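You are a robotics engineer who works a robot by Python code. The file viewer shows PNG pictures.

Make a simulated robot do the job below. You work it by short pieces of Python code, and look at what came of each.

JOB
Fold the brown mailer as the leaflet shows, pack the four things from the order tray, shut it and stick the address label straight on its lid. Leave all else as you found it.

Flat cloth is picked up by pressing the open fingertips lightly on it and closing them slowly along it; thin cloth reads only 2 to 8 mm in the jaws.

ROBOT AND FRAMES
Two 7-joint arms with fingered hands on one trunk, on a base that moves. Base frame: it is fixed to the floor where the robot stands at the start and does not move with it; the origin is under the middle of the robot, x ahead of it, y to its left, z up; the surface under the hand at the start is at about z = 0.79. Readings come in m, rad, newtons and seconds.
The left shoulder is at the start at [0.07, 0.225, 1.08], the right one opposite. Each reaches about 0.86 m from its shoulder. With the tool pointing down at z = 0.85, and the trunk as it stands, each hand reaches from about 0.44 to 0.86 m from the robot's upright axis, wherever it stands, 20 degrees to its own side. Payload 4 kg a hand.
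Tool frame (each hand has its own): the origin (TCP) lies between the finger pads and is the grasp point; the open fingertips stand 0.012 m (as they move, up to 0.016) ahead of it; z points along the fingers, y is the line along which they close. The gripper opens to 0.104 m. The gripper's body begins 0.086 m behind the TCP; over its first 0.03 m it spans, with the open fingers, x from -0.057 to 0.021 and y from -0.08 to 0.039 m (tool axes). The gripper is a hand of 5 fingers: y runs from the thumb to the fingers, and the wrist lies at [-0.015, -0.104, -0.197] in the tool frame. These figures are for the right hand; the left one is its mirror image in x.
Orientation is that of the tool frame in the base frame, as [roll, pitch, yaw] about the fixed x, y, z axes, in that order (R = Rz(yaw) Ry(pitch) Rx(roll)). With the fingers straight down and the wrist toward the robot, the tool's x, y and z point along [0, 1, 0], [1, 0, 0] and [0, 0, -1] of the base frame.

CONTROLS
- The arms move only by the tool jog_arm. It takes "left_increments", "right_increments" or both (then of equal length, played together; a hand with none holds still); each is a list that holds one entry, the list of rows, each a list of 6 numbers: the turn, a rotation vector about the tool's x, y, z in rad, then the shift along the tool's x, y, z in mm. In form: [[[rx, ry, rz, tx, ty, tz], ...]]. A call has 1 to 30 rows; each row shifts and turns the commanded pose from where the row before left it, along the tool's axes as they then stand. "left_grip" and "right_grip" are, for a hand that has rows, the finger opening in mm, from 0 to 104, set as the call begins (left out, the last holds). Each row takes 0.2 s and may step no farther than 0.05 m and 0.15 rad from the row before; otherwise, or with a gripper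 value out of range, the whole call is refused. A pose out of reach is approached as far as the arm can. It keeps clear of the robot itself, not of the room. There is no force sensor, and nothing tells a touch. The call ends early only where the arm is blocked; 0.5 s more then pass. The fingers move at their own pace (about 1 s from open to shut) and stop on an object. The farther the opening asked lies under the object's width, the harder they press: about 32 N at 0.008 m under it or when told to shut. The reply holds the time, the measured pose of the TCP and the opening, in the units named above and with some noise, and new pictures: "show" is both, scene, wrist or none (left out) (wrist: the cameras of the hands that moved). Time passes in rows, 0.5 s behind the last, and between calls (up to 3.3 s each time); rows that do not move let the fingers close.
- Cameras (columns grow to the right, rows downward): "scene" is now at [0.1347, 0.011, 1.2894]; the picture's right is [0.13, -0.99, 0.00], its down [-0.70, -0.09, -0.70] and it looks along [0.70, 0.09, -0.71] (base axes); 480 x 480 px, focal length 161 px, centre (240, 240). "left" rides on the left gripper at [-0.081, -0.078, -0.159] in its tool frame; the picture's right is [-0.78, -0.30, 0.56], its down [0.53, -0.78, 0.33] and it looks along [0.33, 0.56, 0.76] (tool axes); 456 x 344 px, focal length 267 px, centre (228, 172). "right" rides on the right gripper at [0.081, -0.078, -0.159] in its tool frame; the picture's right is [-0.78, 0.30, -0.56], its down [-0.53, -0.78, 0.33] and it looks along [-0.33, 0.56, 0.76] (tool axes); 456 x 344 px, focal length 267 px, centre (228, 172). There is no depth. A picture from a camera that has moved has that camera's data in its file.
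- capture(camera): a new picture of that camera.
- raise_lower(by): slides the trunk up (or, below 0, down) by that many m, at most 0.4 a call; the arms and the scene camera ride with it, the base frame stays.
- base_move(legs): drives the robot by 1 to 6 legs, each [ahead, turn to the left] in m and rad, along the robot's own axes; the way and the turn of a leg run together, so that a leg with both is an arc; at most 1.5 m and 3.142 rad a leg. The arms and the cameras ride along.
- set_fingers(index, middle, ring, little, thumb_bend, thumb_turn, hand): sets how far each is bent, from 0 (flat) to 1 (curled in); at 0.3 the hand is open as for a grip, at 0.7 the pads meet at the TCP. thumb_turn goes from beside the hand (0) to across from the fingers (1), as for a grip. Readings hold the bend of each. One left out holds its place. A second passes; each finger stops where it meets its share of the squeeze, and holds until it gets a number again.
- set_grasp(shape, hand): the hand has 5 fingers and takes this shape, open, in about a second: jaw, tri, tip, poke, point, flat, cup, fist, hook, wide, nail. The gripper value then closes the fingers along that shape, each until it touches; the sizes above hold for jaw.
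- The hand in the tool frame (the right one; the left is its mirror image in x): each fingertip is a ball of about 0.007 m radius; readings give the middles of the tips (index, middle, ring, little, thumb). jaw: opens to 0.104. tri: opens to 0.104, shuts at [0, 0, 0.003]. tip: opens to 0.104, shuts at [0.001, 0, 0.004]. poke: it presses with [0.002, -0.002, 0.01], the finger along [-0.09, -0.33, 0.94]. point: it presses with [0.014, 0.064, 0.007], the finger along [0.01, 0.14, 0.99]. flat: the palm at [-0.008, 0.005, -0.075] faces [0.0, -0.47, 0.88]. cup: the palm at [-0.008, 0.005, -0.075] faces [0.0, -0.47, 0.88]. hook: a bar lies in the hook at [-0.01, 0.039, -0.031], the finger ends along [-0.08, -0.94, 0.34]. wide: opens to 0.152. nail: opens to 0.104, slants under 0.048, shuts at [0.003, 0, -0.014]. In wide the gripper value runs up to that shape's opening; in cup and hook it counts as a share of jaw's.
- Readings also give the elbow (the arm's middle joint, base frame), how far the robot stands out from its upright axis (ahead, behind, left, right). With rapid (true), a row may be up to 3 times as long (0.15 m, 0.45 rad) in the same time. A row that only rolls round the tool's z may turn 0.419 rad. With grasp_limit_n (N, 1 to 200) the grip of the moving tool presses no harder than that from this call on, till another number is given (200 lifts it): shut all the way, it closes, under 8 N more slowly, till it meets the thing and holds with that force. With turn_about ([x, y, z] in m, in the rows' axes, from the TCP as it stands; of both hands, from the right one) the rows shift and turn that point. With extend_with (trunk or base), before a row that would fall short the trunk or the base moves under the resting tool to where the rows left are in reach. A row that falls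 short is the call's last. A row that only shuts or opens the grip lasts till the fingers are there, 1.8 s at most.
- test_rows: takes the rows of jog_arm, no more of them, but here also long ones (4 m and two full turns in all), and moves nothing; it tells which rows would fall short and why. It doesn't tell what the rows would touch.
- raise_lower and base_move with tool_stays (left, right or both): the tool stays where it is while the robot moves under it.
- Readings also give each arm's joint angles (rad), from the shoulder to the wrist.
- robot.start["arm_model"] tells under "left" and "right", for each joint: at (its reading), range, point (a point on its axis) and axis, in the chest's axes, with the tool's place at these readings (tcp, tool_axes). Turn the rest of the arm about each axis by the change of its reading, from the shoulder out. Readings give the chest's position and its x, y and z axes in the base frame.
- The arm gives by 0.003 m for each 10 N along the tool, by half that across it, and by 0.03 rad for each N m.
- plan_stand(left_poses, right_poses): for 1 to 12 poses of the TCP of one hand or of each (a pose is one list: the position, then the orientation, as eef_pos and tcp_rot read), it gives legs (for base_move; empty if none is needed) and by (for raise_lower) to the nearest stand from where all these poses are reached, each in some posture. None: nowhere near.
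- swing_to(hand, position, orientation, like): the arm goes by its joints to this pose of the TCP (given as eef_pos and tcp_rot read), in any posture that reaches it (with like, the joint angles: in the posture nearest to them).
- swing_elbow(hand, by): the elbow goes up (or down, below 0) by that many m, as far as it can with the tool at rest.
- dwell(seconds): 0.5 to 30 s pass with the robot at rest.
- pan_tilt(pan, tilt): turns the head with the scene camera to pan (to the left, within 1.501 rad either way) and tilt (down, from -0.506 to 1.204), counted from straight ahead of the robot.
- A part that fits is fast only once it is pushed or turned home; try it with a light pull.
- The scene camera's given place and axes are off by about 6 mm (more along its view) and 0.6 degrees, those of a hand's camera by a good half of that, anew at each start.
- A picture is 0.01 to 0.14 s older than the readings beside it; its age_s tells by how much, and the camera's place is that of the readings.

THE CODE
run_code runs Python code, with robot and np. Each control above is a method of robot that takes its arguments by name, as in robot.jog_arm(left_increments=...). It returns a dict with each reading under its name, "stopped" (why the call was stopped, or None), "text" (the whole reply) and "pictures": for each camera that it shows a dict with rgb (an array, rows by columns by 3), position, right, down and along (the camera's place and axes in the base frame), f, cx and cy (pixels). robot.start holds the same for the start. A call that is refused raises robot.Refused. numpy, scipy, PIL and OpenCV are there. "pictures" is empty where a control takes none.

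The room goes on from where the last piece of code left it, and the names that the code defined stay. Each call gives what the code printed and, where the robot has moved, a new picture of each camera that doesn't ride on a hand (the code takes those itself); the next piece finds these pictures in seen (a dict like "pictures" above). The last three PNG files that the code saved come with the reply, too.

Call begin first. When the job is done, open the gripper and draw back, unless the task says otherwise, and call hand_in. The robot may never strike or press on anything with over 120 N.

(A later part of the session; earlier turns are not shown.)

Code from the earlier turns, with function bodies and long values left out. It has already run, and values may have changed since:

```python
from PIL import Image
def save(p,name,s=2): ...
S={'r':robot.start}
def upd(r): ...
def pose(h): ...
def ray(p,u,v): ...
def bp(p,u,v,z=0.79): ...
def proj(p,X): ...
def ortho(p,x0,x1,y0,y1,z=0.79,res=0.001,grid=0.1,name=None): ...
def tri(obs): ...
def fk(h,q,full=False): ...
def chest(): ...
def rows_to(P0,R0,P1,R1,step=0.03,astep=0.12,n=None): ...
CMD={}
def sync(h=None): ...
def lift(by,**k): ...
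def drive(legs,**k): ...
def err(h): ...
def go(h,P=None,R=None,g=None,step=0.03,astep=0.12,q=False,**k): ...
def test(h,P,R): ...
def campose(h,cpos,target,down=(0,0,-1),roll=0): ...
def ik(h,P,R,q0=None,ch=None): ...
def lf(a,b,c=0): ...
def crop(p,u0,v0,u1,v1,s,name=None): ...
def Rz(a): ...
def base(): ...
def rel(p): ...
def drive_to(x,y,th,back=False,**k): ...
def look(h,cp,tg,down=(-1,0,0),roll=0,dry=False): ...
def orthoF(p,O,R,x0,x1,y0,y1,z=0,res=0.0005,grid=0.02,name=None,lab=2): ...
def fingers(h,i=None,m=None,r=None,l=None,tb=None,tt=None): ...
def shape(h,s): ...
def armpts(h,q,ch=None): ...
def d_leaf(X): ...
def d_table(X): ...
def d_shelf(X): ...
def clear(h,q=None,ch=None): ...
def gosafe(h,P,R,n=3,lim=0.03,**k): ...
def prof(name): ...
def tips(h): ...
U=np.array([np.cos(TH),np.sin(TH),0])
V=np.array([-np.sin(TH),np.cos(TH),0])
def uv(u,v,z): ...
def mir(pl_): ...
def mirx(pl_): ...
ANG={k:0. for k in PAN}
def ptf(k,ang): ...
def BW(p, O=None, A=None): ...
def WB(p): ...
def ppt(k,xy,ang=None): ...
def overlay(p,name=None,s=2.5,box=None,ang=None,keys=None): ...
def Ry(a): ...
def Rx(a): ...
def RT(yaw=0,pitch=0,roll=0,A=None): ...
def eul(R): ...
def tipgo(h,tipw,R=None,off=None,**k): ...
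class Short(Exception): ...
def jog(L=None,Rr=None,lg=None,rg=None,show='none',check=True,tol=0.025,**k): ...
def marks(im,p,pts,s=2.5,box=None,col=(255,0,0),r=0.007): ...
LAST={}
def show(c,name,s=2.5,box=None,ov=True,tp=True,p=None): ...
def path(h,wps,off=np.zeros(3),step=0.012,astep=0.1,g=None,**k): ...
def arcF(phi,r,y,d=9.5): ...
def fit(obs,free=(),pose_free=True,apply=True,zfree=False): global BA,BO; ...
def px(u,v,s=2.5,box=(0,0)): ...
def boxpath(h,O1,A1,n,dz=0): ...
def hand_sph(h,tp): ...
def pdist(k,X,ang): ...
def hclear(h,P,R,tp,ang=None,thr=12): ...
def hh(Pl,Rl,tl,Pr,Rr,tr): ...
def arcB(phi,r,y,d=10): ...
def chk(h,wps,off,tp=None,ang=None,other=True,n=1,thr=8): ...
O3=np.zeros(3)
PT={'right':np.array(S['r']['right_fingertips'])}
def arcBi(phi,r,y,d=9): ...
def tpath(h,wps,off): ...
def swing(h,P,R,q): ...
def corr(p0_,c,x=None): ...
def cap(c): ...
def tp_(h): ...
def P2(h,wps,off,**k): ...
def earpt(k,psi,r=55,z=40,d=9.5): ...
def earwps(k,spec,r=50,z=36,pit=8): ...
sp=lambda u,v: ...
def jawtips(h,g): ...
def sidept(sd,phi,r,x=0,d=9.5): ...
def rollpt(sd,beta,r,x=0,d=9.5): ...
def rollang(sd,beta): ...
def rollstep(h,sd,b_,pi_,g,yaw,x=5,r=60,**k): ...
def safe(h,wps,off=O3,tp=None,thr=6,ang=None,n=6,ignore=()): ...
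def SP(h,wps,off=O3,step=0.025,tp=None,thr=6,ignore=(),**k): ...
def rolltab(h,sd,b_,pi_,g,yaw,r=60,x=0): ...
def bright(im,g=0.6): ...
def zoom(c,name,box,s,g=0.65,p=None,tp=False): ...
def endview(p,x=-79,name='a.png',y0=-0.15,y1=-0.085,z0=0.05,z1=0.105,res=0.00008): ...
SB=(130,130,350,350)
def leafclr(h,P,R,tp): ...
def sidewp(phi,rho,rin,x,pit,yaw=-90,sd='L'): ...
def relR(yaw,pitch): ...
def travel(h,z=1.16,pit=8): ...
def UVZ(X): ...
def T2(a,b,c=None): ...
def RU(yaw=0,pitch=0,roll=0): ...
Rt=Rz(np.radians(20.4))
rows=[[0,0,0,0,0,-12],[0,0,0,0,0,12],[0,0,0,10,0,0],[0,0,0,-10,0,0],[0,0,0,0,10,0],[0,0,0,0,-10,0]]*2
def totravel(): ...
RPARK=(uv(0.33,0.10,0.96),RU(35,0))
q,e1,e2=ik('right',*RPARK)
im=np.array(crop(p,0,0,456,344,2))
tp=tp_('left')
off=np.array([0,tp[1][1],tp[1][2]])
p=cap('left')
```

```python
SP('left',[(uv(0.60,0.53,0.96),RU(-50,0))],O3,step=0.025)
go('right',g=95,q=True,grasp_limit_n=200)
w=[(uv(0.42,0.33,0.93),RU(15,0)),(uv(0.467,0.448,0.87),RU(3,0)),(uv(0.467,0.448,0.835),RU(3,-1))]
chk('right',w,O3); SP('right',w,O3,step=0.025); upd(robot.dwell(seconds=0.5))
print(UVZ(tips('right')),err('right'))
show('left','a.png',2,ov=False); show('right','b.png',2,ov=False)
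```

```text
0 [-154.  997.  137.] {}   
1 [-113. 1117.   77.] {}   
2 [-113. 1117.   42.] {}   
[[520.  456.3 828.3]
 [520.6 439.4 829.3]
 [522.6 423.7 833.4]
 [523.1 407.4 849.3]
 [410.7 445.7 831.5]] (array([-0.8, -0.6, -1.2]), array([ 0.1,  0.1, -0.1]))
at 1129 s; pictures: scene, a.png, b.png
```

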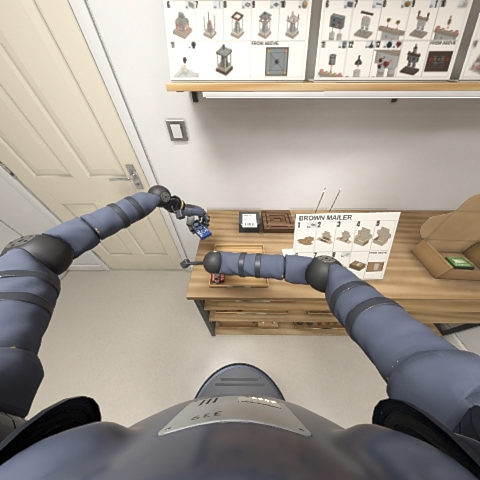

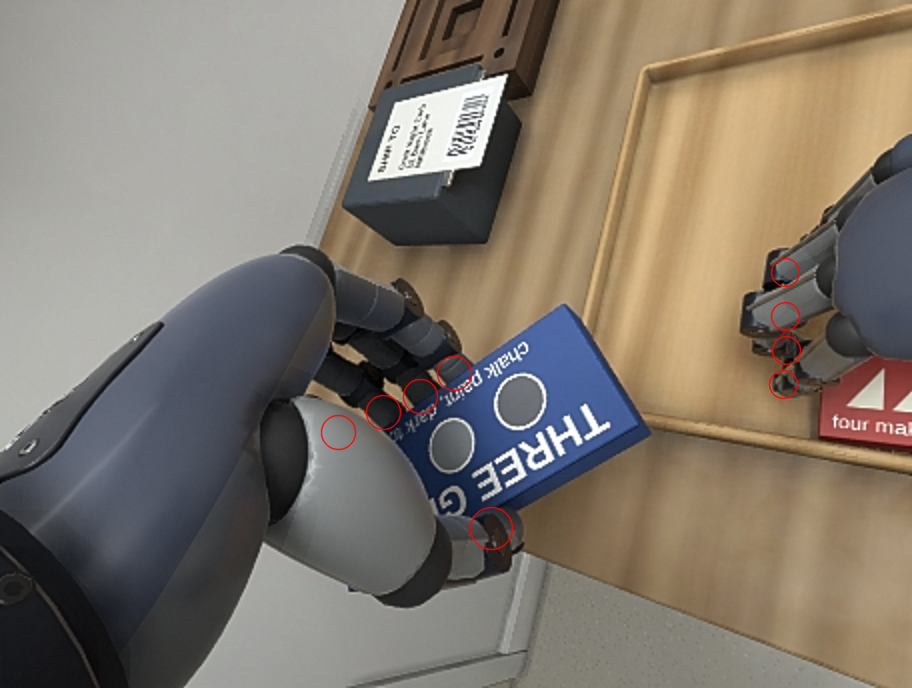

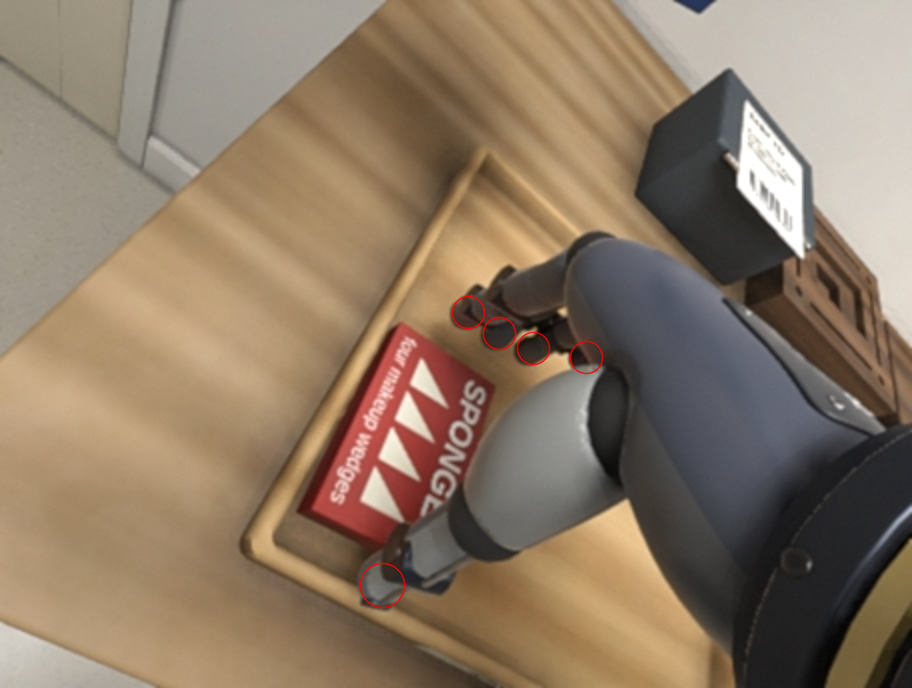

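```python
go('right',uv(0.4695,0.448,0.811),step=0.005); print(UVZ(tips('right')))
jog(Rr=[[0,0,0,0,0,0]]*3,rg=0,grasp_limit_n=10); upd(robot.dwell(seconds=0.8))
print(UVZ(tips('right')),S['r']['right_gripper_width'])
go('right',CMD['right'][0]+[0,0,0.04]-0.004*V+0.004*U,step=0.006)
p0r=cap('right'); p0l=cap('left')
jog(L=rows,Rr=rows); upd(robot.dwell(seconds=2))
p1r=cap('right'); p1l=cap('left')
a=np.hstack([np.array(crop(p0l,180,140,340,300,3)),np.array(crop(p1l,180,140,340,300,3))]); b=np.hstack([np.array(crop(p0r,120,130,280,310,3)),np.array(crop(p1r,120,130,280,310,3))])
Image.fromarray(np.vstack([a,b])).save('a.png'); print(S['r']['left_gripper_width'],S['r']['right_gripper_width'])
```

```text
right at [0.2841 0.5826 0.8174] err [ 0.2 -1.   6.4] [ 0.1  0.8 -0.1] w 0.0985
[[523.2 455.7 811.2]
 [523.8 438.8 812.2]
 [525.9 423.1 816.2]
 [526.6 406.7 831.9]
 [412.7 443.5 817. ]]
[[517.8 457.  810.3]
 [508.  438.1 811.1]
 [511.3 421.4 815.5]
 [514.4 407.3 828.7]
 [412.8 443.4 817.6]] 0.0828
right at [0.2891 0.5785 0.8519] err [ 0.1 -2.7  0.9] [ 0.1  0.1 -0.1] w 0.0518
0.043 0.0
at 1140 s; pictures: scene, a.png
```

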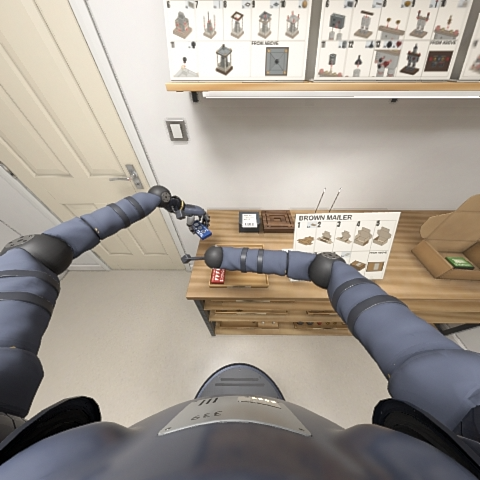

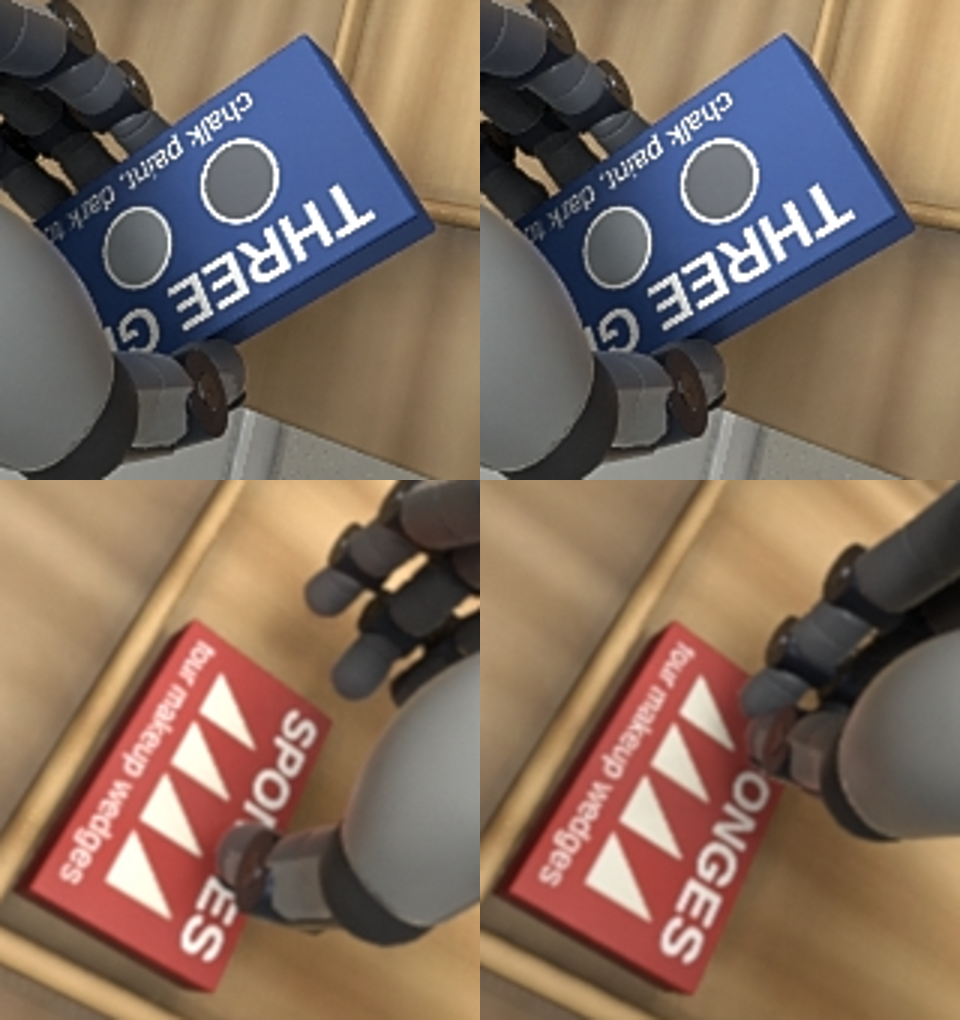

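```python
go('right',CMD['right'][0]+[0,0,0.01],g=100,grasp_limit_n=200); upd(robot.dwell(seconds=0.8))
tp=tp_('right'); print(tp)
P2('right',[(uv(0.4145,0.445,0.835),RU(2,3))],tp[4],step=0.01)
P2('right',[(uv(0.4145,0.445,0.8175),RU(2,3))],tp[4],step=0.004); print(UVZ(tips('right'))[4],err('right'))
P2('right',[(uv(0.426,0.444,0.816),RU(2,3)),(uv(0.440,0.442,0.811),RU(2,1))],tp[4],step=0.004); print(UVZ(tips('right')),err('right'))
show('right','a.png',2,ov=False); show('left','b.png',2,ov=False)
orthoF(LAST['right'],np.array([0,0,0.815]),Rt,0.38,0.56,0.36,0.54,res=0.00025,grid=0.02,name='c.png',lab=1);
```

```text
right at [0.2879 0.5806 0.862 ] err [-1.1 -0.6  1. ] [ 0.1  0.  -0.1] w 0.0894
[[ 0.006   0.0561  0.004 ]
 [-0.0115  0.0572  0.0043]
 [-0.0281  0.0572  0.0008]
 [-0.0433  0.0554 -0.0185]
 [-0.0004 -0.0579  0.002 ]]
[411.1 444.4 819. ] (array([-1.9, -1.6,  1.5]), array([-0.1,  0. ,  0. ]))
[[552.3 452.6 811.2]
 [554.  435.1 811. ]
 [554.5 418.6 814.5]
 [552.8 403.3 833.9]
 [437.5 442.2 811.8]] (array([-1.5, -0.3,  0.2]), array([-0.1, -0.1, -0. ]))
at 1146 s; pictures: scene, a.png, b.png, c.png
```

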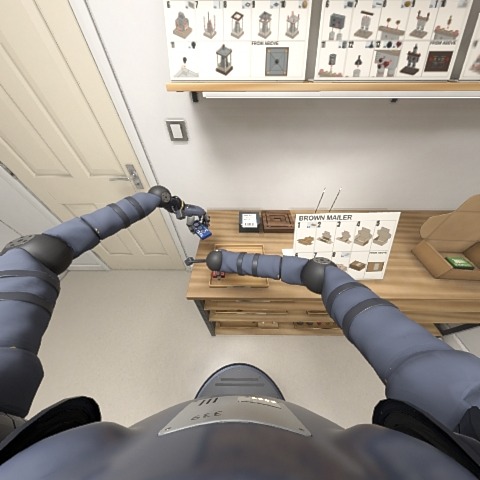

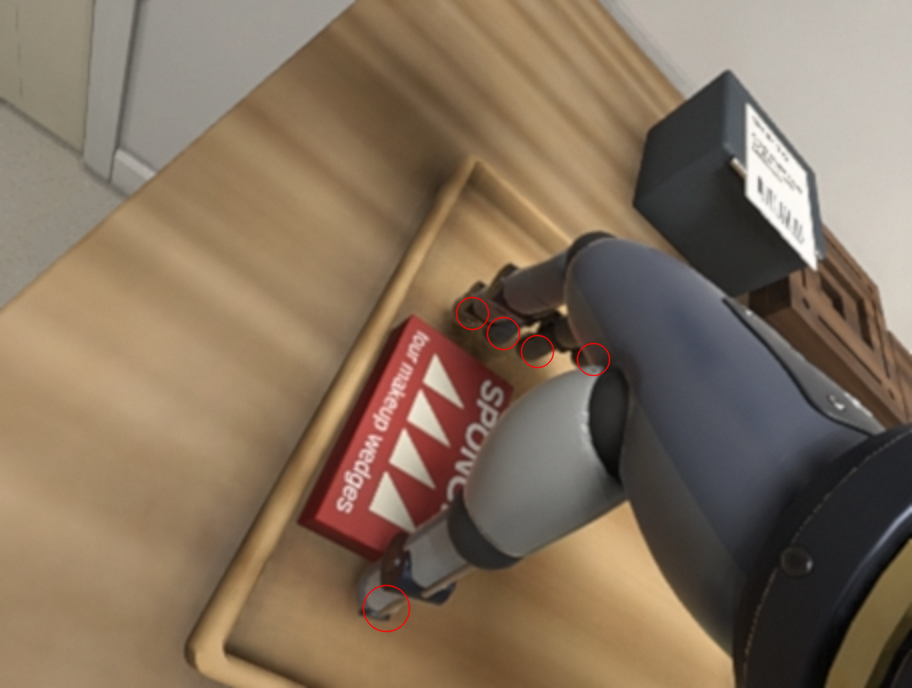

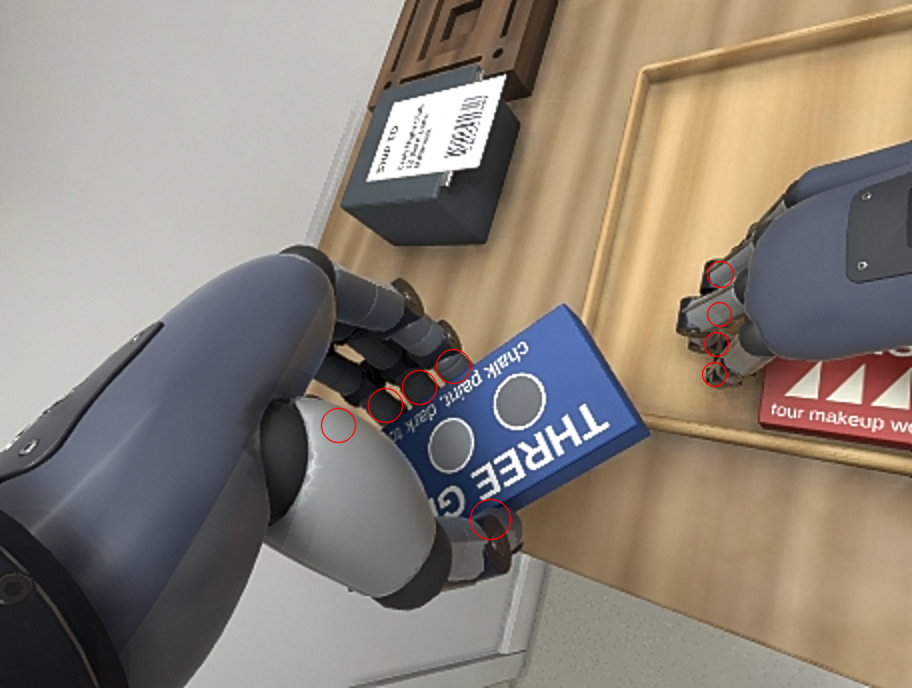

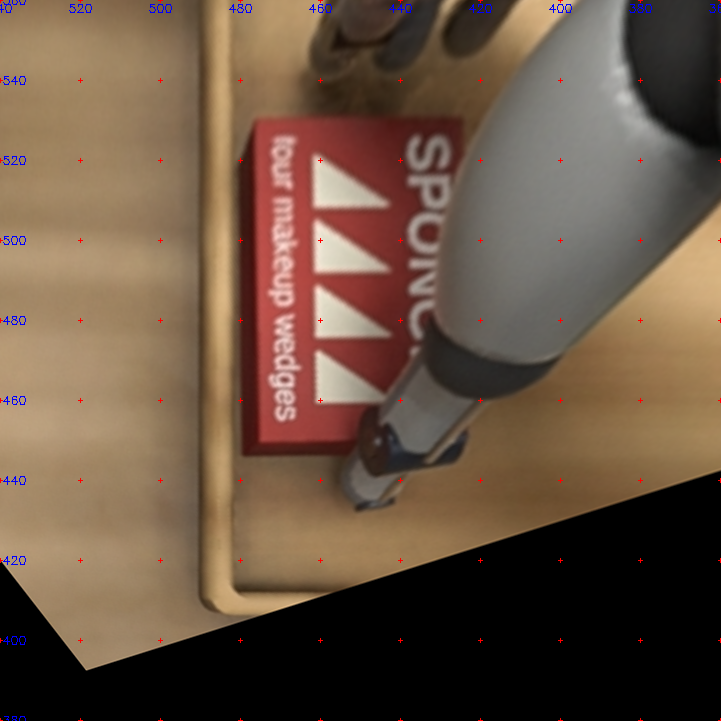

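```python
go('right',uv(0.490,0.449,0.809),RU(0,-1),step=0.004); print(UVZ(tips('right')))
jog(Rr=[[0,0,0,0,0,0]]*3,rg=0,grasp_limit_n=10); upd(robot.dwell(seconds=0.8))
print(UVZ(tips('right')),S['r']['right_gripper_width'])
go('right',CMD['right'][0]+[0,0,0.04]-0.006*V,step=0.006)
p0r=cap('right')
jog(Rr=rows); upd(robot.dwell(seconds=2))
p1r=cap('right')
b=np.hstack([np.array(crop(p0r,120,130,280,310,3)),np.array(crop(p1r,120,130,280,310,3))])
Image.fromarray(b).save('a.png'); print(S['r']['left_gripper_width'],S['r']['right_gripper_width']); show('left','b.png',2,ov=False)
```

```text
right at [0.3008 0.5902 0.809 ] err [-2.  -1.4 -0. ] [ 0.  -0.  -0.2] w 0.0972
[[543.7 454.1 804.1]
 [544.7 436.6 803.8]
 [544.7 420.  807.3]
 [543.2 404.8 826.6]
 [428.7 448.1 808.7]]
[[537.7 454.4 802.6]
 [535.1 436.8 804.3]
 [535.2 420.3 808.8]
 [540.1 406.  825.3]
 [440.  448.6 806.2]] 0.0873
right at [0.3037 0.5835 0.8496] err [-1.2 -2.5  0.6] [ 0. -0. -0.] w 0.0874
0.0435 0.0874
at 1156 s; pictures: scene, a.png, b.png
```

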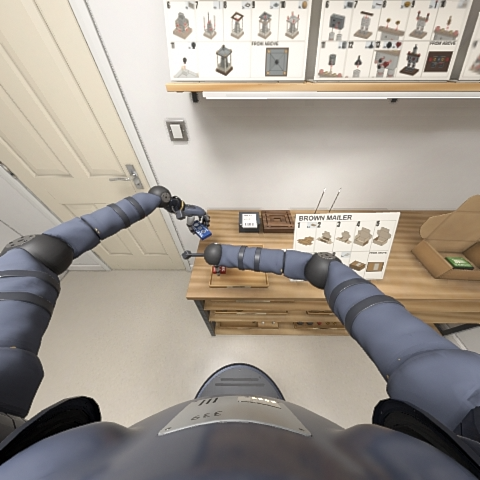

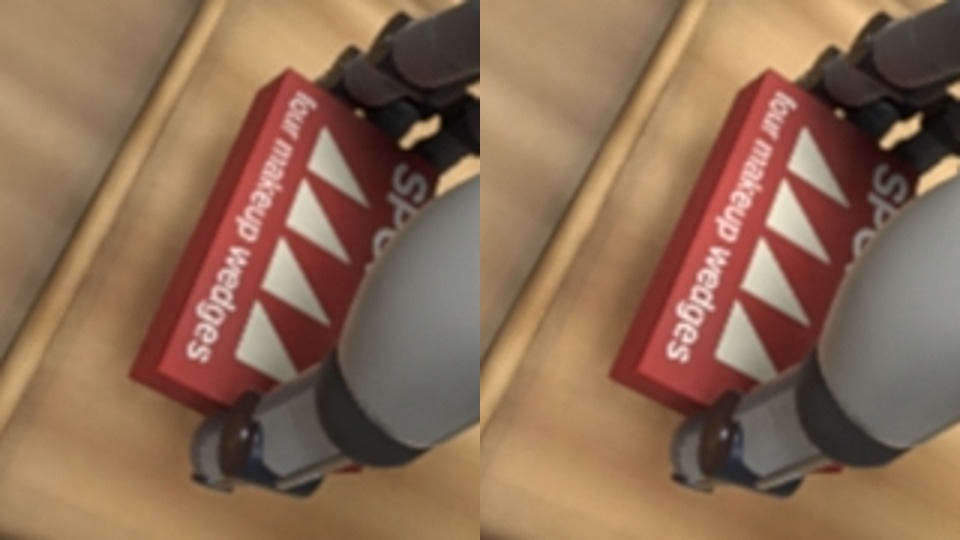

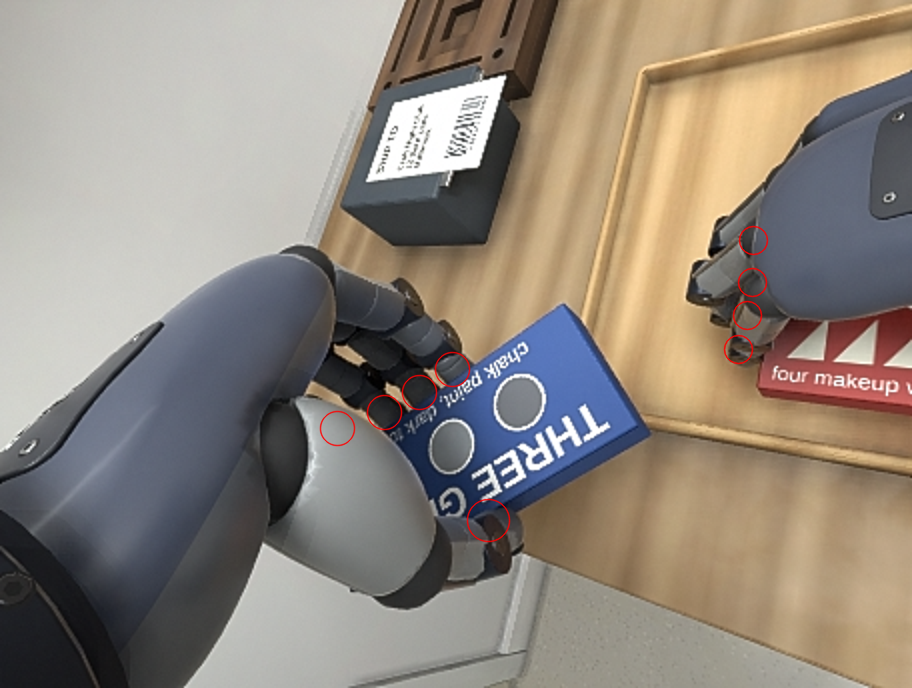

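```python
SP('right',[(CMD['right'][0]+[0,0,0.07],None),(rel([0.50,-0.12,0.98]),relR(35,0))],O3,step=0.03)
SP('left',[(rel([0.52,0.20,0.98]),relR(-45,0))],O3,step=0.03)
lift(1.41-S['r']['chest position'][2]); print(clear('left'),clear('right'),S['r']['stands out'],S['r']['left_joint angles'],S['r']['left_elbow'],pose('right')[0])
X=uv(-0.08,-0.54,0)
r=drive_to(X[0],X[1],np.radians(10)); print(r.get('stopped'),S['r']['left_gripper_width'],S['r']['right_gripper_width'])
lift(-0.17); print(clear('left'),clear('right'))
upd(robot.dwell(seconds=0.5))
show('scene','a.png',3.5,SB); show('left','b.png',2); show('right','c.png',2)
```

```text
{'leaf': (0.443, 'hand'), 'table': (0.398, 'hand'), 'shelf': (0.314, 'hand'), 'rwall': (1.745, 'cam'), 'bwall': (0.504, 'hand')} {'leaf': (0.196, 'hand'), 'table': (0.4, 'hand'), 'shelf': (0.338, 'hand'), 'rwall': (1.049, 'upper'), 'bwall': (0.531, 'hand')} [0.591, 0.27, 0.572, 0.538] [1.368, 1.063, -1.534, 1.925, 1.365, -0.833, 0.106] [-0.1302, 0.8613, 1.3716] [0.3261 0.3652 1.1455]
base [0.09, -0.5485, 0.124]
None 0.0439 0.082
{'leaf': (0.156, 'hand'), 'table': (0.232, 'hand'), 'shelf': (0.379, 'fore'), 'rwall': (0.738, 'hand'), 'bwall': (0.509, 'hand')} {'leaf': (0.508, 'hand'), 'table': (0.232, 'hand'), 'shelf': (0.494, 'hand'), 'rwall': (0.099, 'upper'), 'bwall': (0.616, 'hand')}
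at 1178 s; pictures: scene, a.png, b.png, c.png
```

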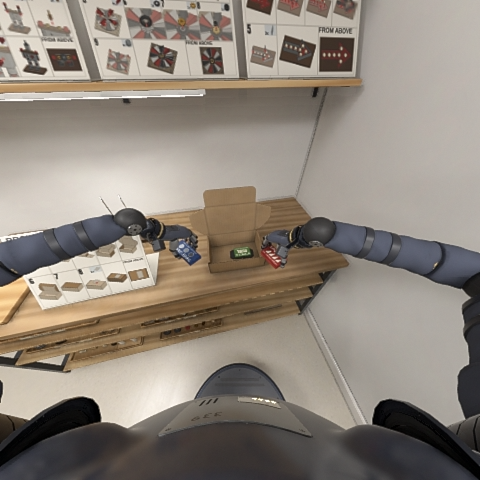

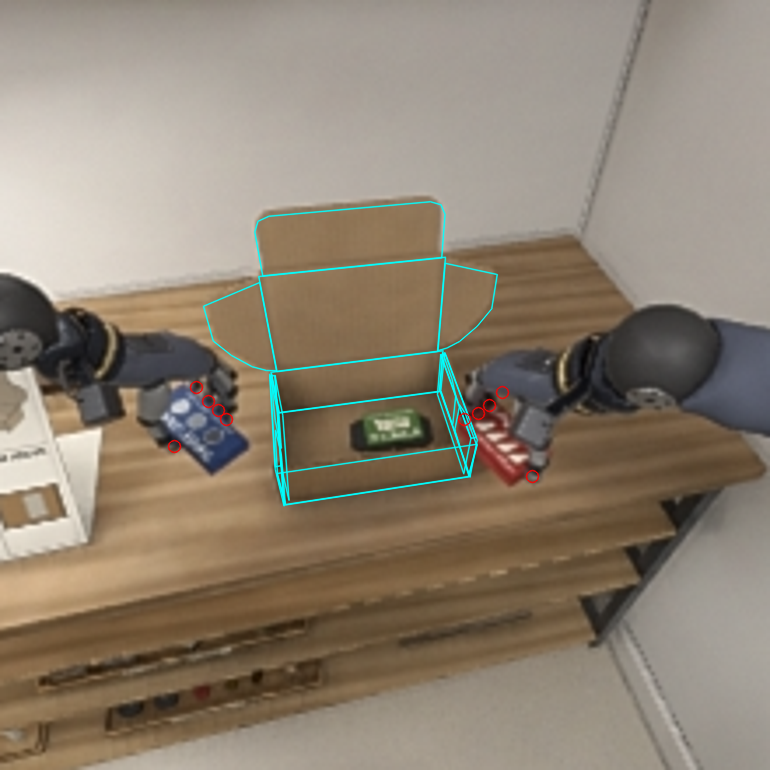

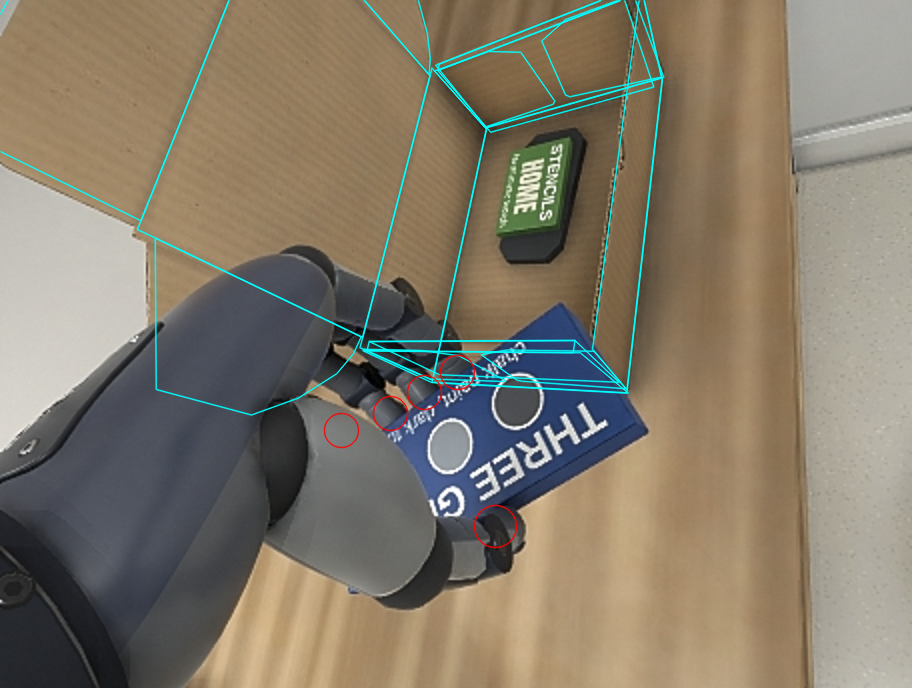

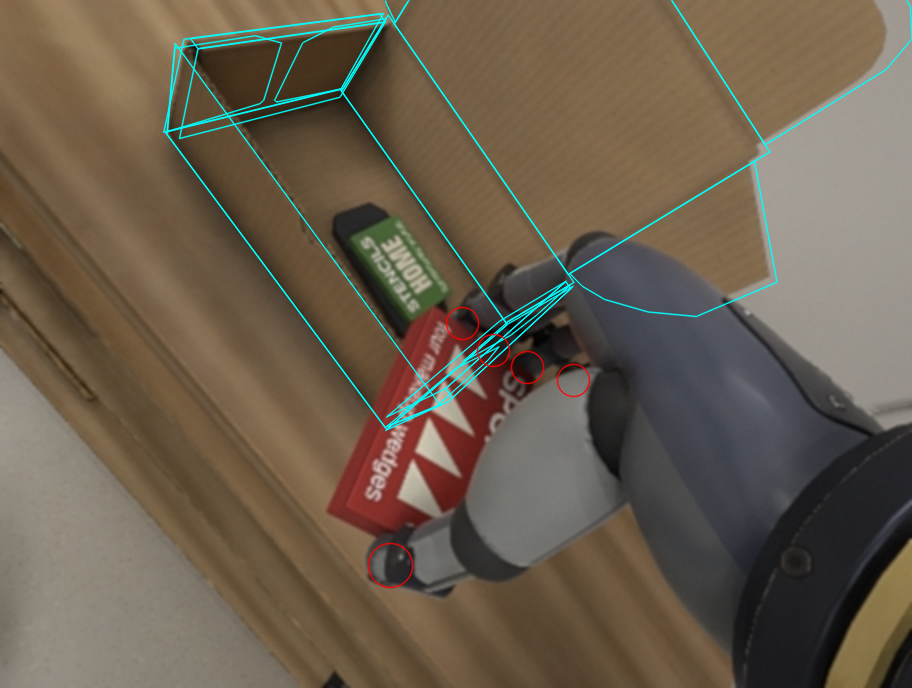

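```python
w=[(BW([-90,290,250]),RT(-60,0))]; chk('left',w,O3); SP('left',w,O3,step=0.03); print(clear('left'))
w=[(BW([-50,10,170]),RT(8,0)),(BW([0,64,135]),RT(0,0)),(BW([0,64,35]),RT(0,-1))]
chk('right',w,O3,jawtips('right',96),thr=12); SP('right',w,O3,step=0.02)
show('right','a.png',2)
go('right',BW([0,64,15]),step=0.004)
go('right',g=97); upd(robot.dwell(seconds=0.5))
SP('right',[(BW([0,62,50]),None)],O3,step=0.006,thr=-5)
SP('right',[(BW([-3,55,135]),None),(BW([-120,-190,190]),RT(30,0))],O3,step=0.025); print(clear('right'))
show('left','b.png',2); show('right','c.png',2)
```

```text
0 [-90. 290. 250.] {}   
{'leaf': (0.116, 'hand'), 'table': (0.296, 'hand'), 'shelf': (0.343, 'fore'), 'rwall': (0.824, 'upper'), 'bwall': (0.505, 'hand')}
0 [-50.  10. 170.] {}   
1 [  0.  64. 135.] {}   
2 [ 0. 64. 35.] {}   
right at [ 0.7057 -0.3886  0.8075] err [ 0.8 -0.7 -0.5] [-0.  -0.4  0.3] w 0.0849
right at [ 0.7058 -0.3883  0.8073] err [ 0.9 -0.4 -0.7] [-0.  -0.4  0.3] w 0.096
{'leaf': (0.569, 'hand'), 'table': (0.238, 'hand'), 'shelf': (0.457, 'hand'), 'rwall': (0.087, 'upper'), 'bwall': (0.574, 'hand')}
at 1192 s; pictures: scene, a.png, b.png, c.png
```

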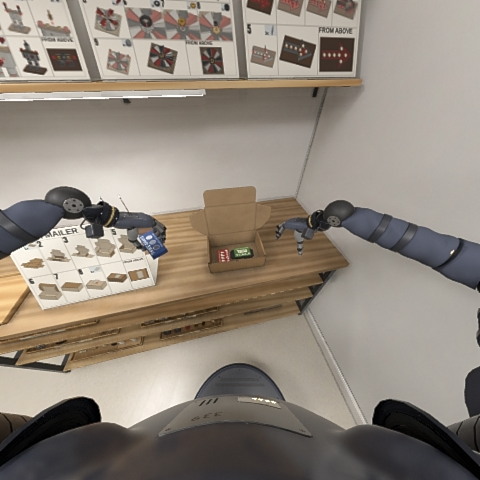

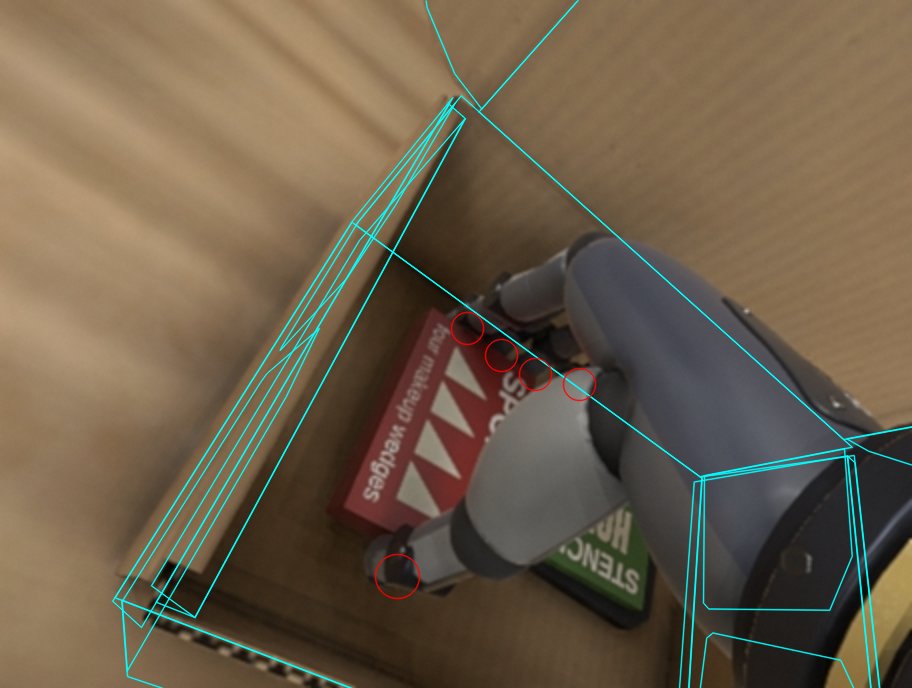

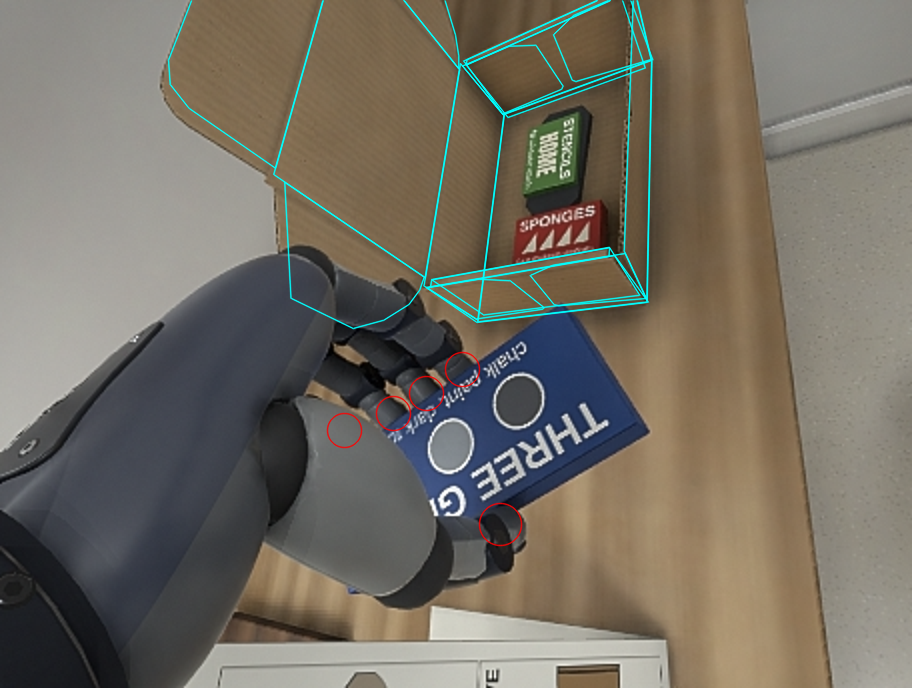

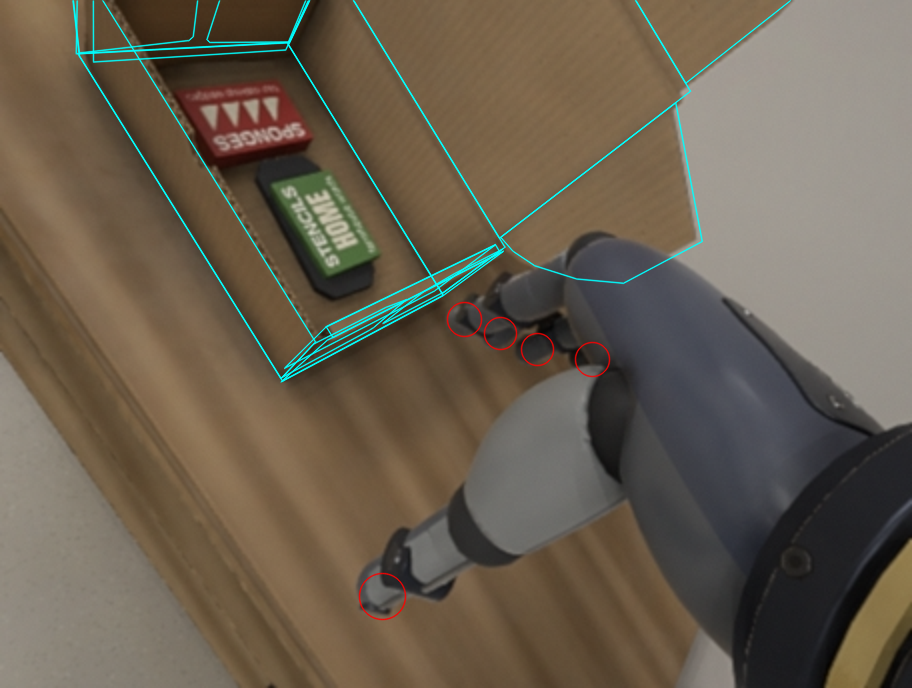

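```python
w=[(BW([-50,90,190]),RT(-25,0)),(BW([8,-33,135]),RT(0,0)),(BW([8,-33,50]),RT(0,-1))]
chk('left',w,O3,jawtips('left',64),thr=12); print(tpath('left',w,O3)); SP('left',w,O3,step=0.02)
show('left','a.png',2)
for z in (34,29):
    go('left',BW([8,-33,z]),step=0.004)
    if err('left')[0][2]>1.5: break
go('left',g=66); upd(robot.dwell(seconds=0.5))
SP('left',[(BW([8,-33,65]),None)],O3,step=0.006,thr=-5)
SP('left',[(BW([0,-20,140]),None),(BW([-60,90,220]),RT(-55,0))],O3,step=0.025); upd(robot.dwell(seconds=0.5))
show('left','b.png',2); show('right','c.png',2); print(S['r']['left_joint angles'])
```

```text
0 [-50.  90. 190.] {}   
1 [  8. -33. 135.] {}   (26, 'cam', 'idx')
2 [  8. -33.  50.] {}   (10, 'cam', 'idx')
every row is in reach
Traceback (most recent call last):
  File "code196", line 2, in <module>
    chk('left',w,O3,jawtips('left',64),thr=12); print(tpath('left',w,O3)); SP('left',w,O3,step=0.02)
                                                                           ~~^^^^^^^^^^^^^^^^^^^^^^^
  File "code86", line 16, in SP
    safe(h,wps,off,tp,thr,ignore=ignore); return P2(h,wps,off,step=step,**k)
    ~~~~^^^^^^^^^^^^^^^^^^^^^^^^^^^^^^^^
  File "code86", line 13, in safe
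    if c or d[0]<15: raise Short('leg %d s=%.2f %s %s'%(i,s,c,d))
                     ^^^^^^^^^^^^^^^^^^^^^^^^^^^^^^^^^^^^^^^^^^^^
Short: leg 2 s=0.80 {} (12, 'cam', 'idx')
at 1192 s; pictures: scene
```

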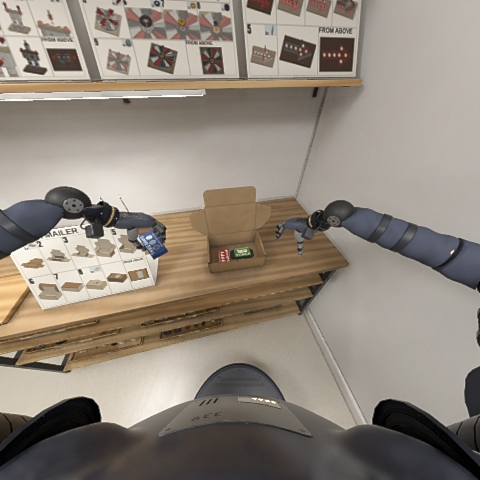

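```python
P,R=BW([-60,-270,150]),RT(30,0); q,e1,e2=ik('right',P,R); print(clear('right',q))
SP('right',[(P,R)],O3,step=0.03); print(clear('right'))
SP('left',w,O3,step=0.02)
show('left','a.png',2)
for z in (34,29):
    go('left',BW([8,-33,z]),step=0.004)
    if err('left')[0][2]>1.5: break
go('left',g=66); upd(robot.dwell(seconds=0.5))
SP('left',[(BW([8,-33,65]),None)],O3,step=0.006,thr=-5)
SP('left',[(BW([0,-20,140]),None),(BW([-60,90,220]),RT(-55,0))],O3,step=0.025); upd(robot.dwell(seconds=0.5))
show('left','b.png',2); show('right','c.png',2); print(S['r']['left_joint angles'])
```

```text
{'leaf': (0.62, 'cam'), 'table': (0.198, 'hand'), 'shelf': (0.432, 'fore'), 'rwall': (0.1, 'upper'), 'bwall': (0.518, 'hand')}
{'leaf': (0.621, 'cam'), 'table': (0.198, 'hand'), 'shelf': (0.432, 'fore'), 'rwall': (0.099, 'upper'), 'bwall': (0.518, 'hand')}
left at [ 0.7434 -0.4781  0.8259] err [ 1.7 -0.1 -1.1] [-0.2  0.  -0.1] w 0.0433
left at [ 0.7424 -0.4776  0.8224] err [0.7 0.4 0.4] [-0.3 -0.1 -0.1] w 0.0434
left at [ 0.7415 -0.4792  0.8204] err [-0.2 -1.2 -1.6] [-0.2  0.  -0.1] w 0.0673
[1.429, 0.754, -1.487, 1.772, 1.297, -0.951, 0.286]
at 1208 s; pictures: scene, a.png, b.png, c.png
```

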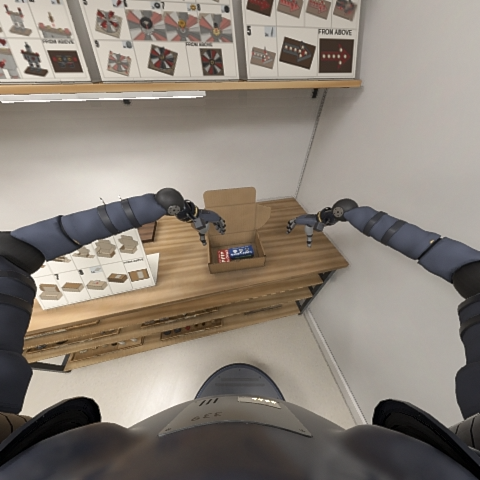

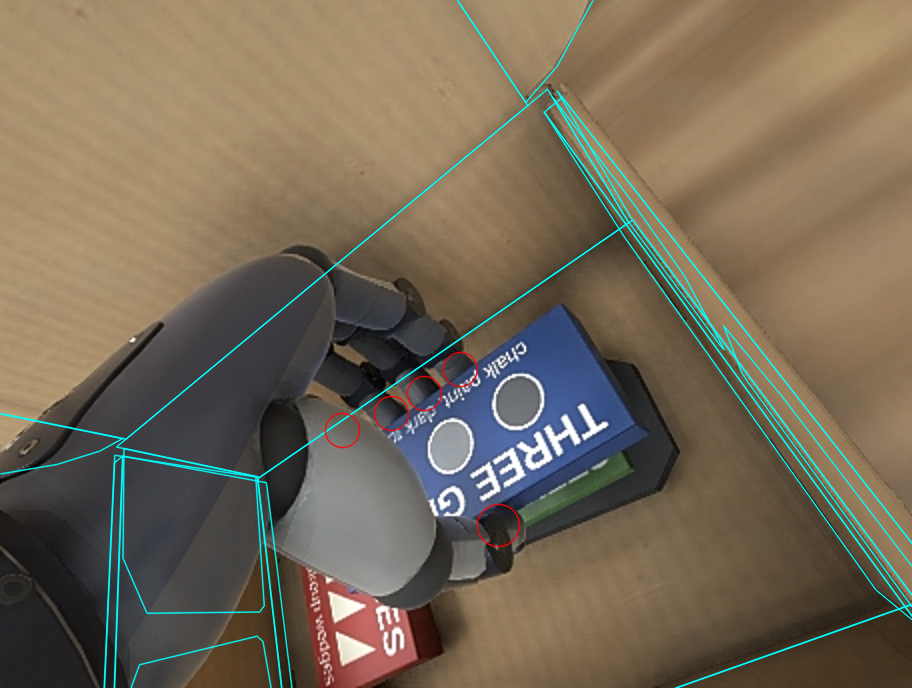

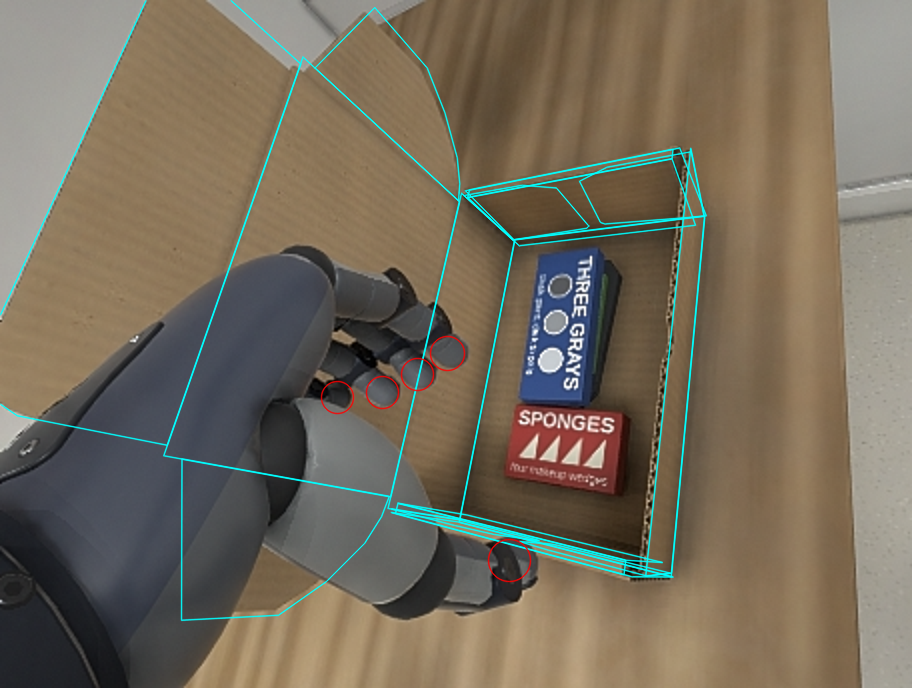

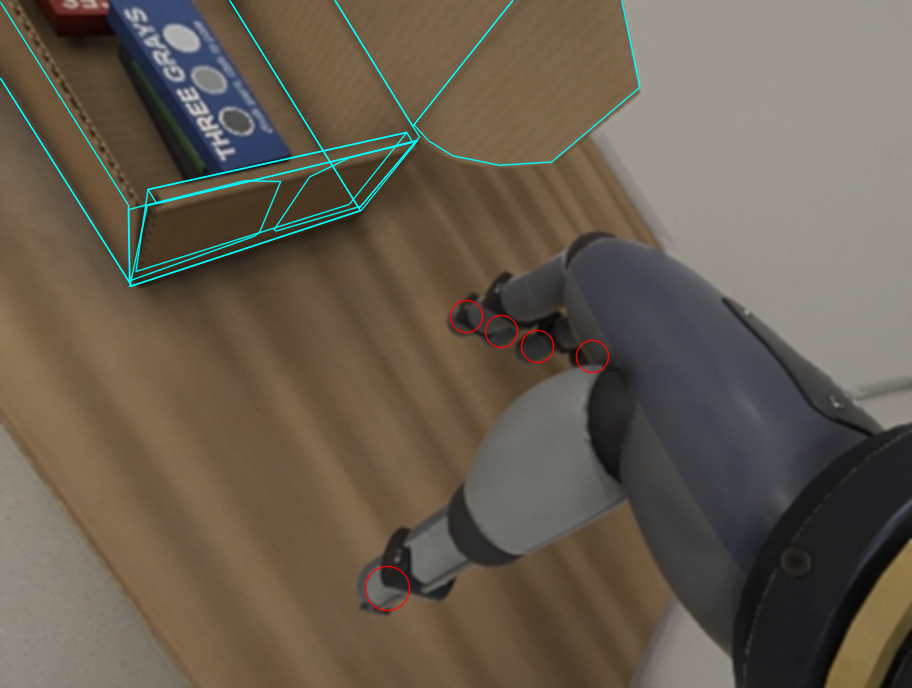

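```python
ANG.update(lid=0,T=0,WL=0,WR=0)
tpr=PT['right'].copy(); tpr[0]=[0.014,0.0625,0.0005]
Ph=BW(ppt('WL',(285,142,-1.3))[0]); Rh=RT(0,-3,-22); print(WB(Ph),WB(Ph+Rh@np.array([0.015,-0.104,-0.197])))
q,e1,e2=ik('left',Ph,Rh); print(q,e1,e2,clear('left',q))
for th in (0,45,90,140): print(th,hclear('left',Ph,Rh,jawtips('left',3),{'T':th},thr=15))
def tuckwp(th,yaw,pit,r=54,y=-92): return (BW(ppt('T',(326+r,y,-10),{**ANG,'T':th})[0]),RT(yaw,pit),{'T':max(th,0)})
wT=[tuckwp(*s) for s in [(-15,88,35),(0,88,35),(25,85,35),(50,78,35),(75,68,35),(100,56,38),(120,46,42),(140,38,46)]]
q=None
for X,R,a in wT:
    P=X-R@tpr[0]; q,e1,e2=ik('right',P,R,q); c=clear('right',q)
    print(WB(X).round(),hclear('right',P,R,tpr,a,10),np.round(q,2),round(e1,3),c['rwall'],c['shelf'],hh(Ph,Rh,jawtips('left',3),P,R,tpr))
```

```text
[ 93.9224 142.     202.6538] [  0.3751 231.6431 384.4862]
[ 1.3498  0.6714 -1.3987  1.304   1.1584 -0.898   1.0019] 2.0861075311670986e-06 3.191899622512144e-05 {'leaf': (0.131, 'fore'), 'table': (0.239, 'hand'), 'shelf': (0.267, 'fore'), 'rwall': (0.653, 'cam'), 'bwall': (0.345, 'hand')}
0 {'lid': (10, 'idx'), 'WL': (-1, 'idx')}
45 {'lid': (10, 'idx'), 'WL': (-1, 'idx')}
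90 {'lid': (10, 'idx'), 'WL': (-1, 'idx')}
140 {'lid': (10, 'idx'), 'WL': (-1, 'idx')}
[121. -92. 292.] {} [ 1.43  0.14 -1.16  0.13  2.39 -1.37 -1.77] 0.061 (0.201, 'fore') (0.283, 'hand') (228, 'cam', 'idx')
[108. -92. 297.] {'T': (-1, 'idx')} [ 1.44  0.15 -1.16  0.13  2.39 -1.41 -1.76] 0.055 (0.198, 'fore') (0.284, 'hand') (221, 'cam', 'idx')
[ 84. -92. 297.] {'T': (0, 'idx')} [ 1.43  0.16 -1.17  0.13  2.41 -1.46 -1.74] 0.039 (0.19, 'fore') (0.29, 'hand') (214, 'cam', 'idx')
[ 62. -92. 288.] {'T': (0, 'idx')} [ 1.41  0.18 -1.17  0.13  2.43 -1.47 -1.71] 0.018 (0.18, 'fore') (0.304, 'hand') (213, 'cam', 'idx')
[ 47. -92. 270.] {'T': (0, 'idx')} [ 1.38  0.15 -1.15  0.03  2.45 -1.48 -1.7 ] 0.006 (0.173, 'fore') (0.324, 'hand') (219, 'cam', 'idx')
[ 40. -92. 247.] {'T': (0, 'idx')} [ 1.3   0.16 -1.08  0.03  2.49 -1.41 -1.72] 0.029 (0.168, 'fore') (0.355, 'hand') (226, 'idx', 'idx')
[ 42. -92. 228.] {'T': (0, 'idx')} [ 1.22  0.16 -0.98  0.03  2.54 -1.32 -1.8 ] 0.044 (0.172, 'fore') (0.385, 'hand') (222, 'idx', 'idx')
[ 51. -92. 211.] {'T': (0, 'idx')} [ 1.14  0.15 -0.87  0.03  2.61 -1.24 -1.93] 0.051 (0.186, 'fore') (0.415, 'hand') (219, 'idx', 'idx')
at 1208 s; pictures: none, as the robot has not moved
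```

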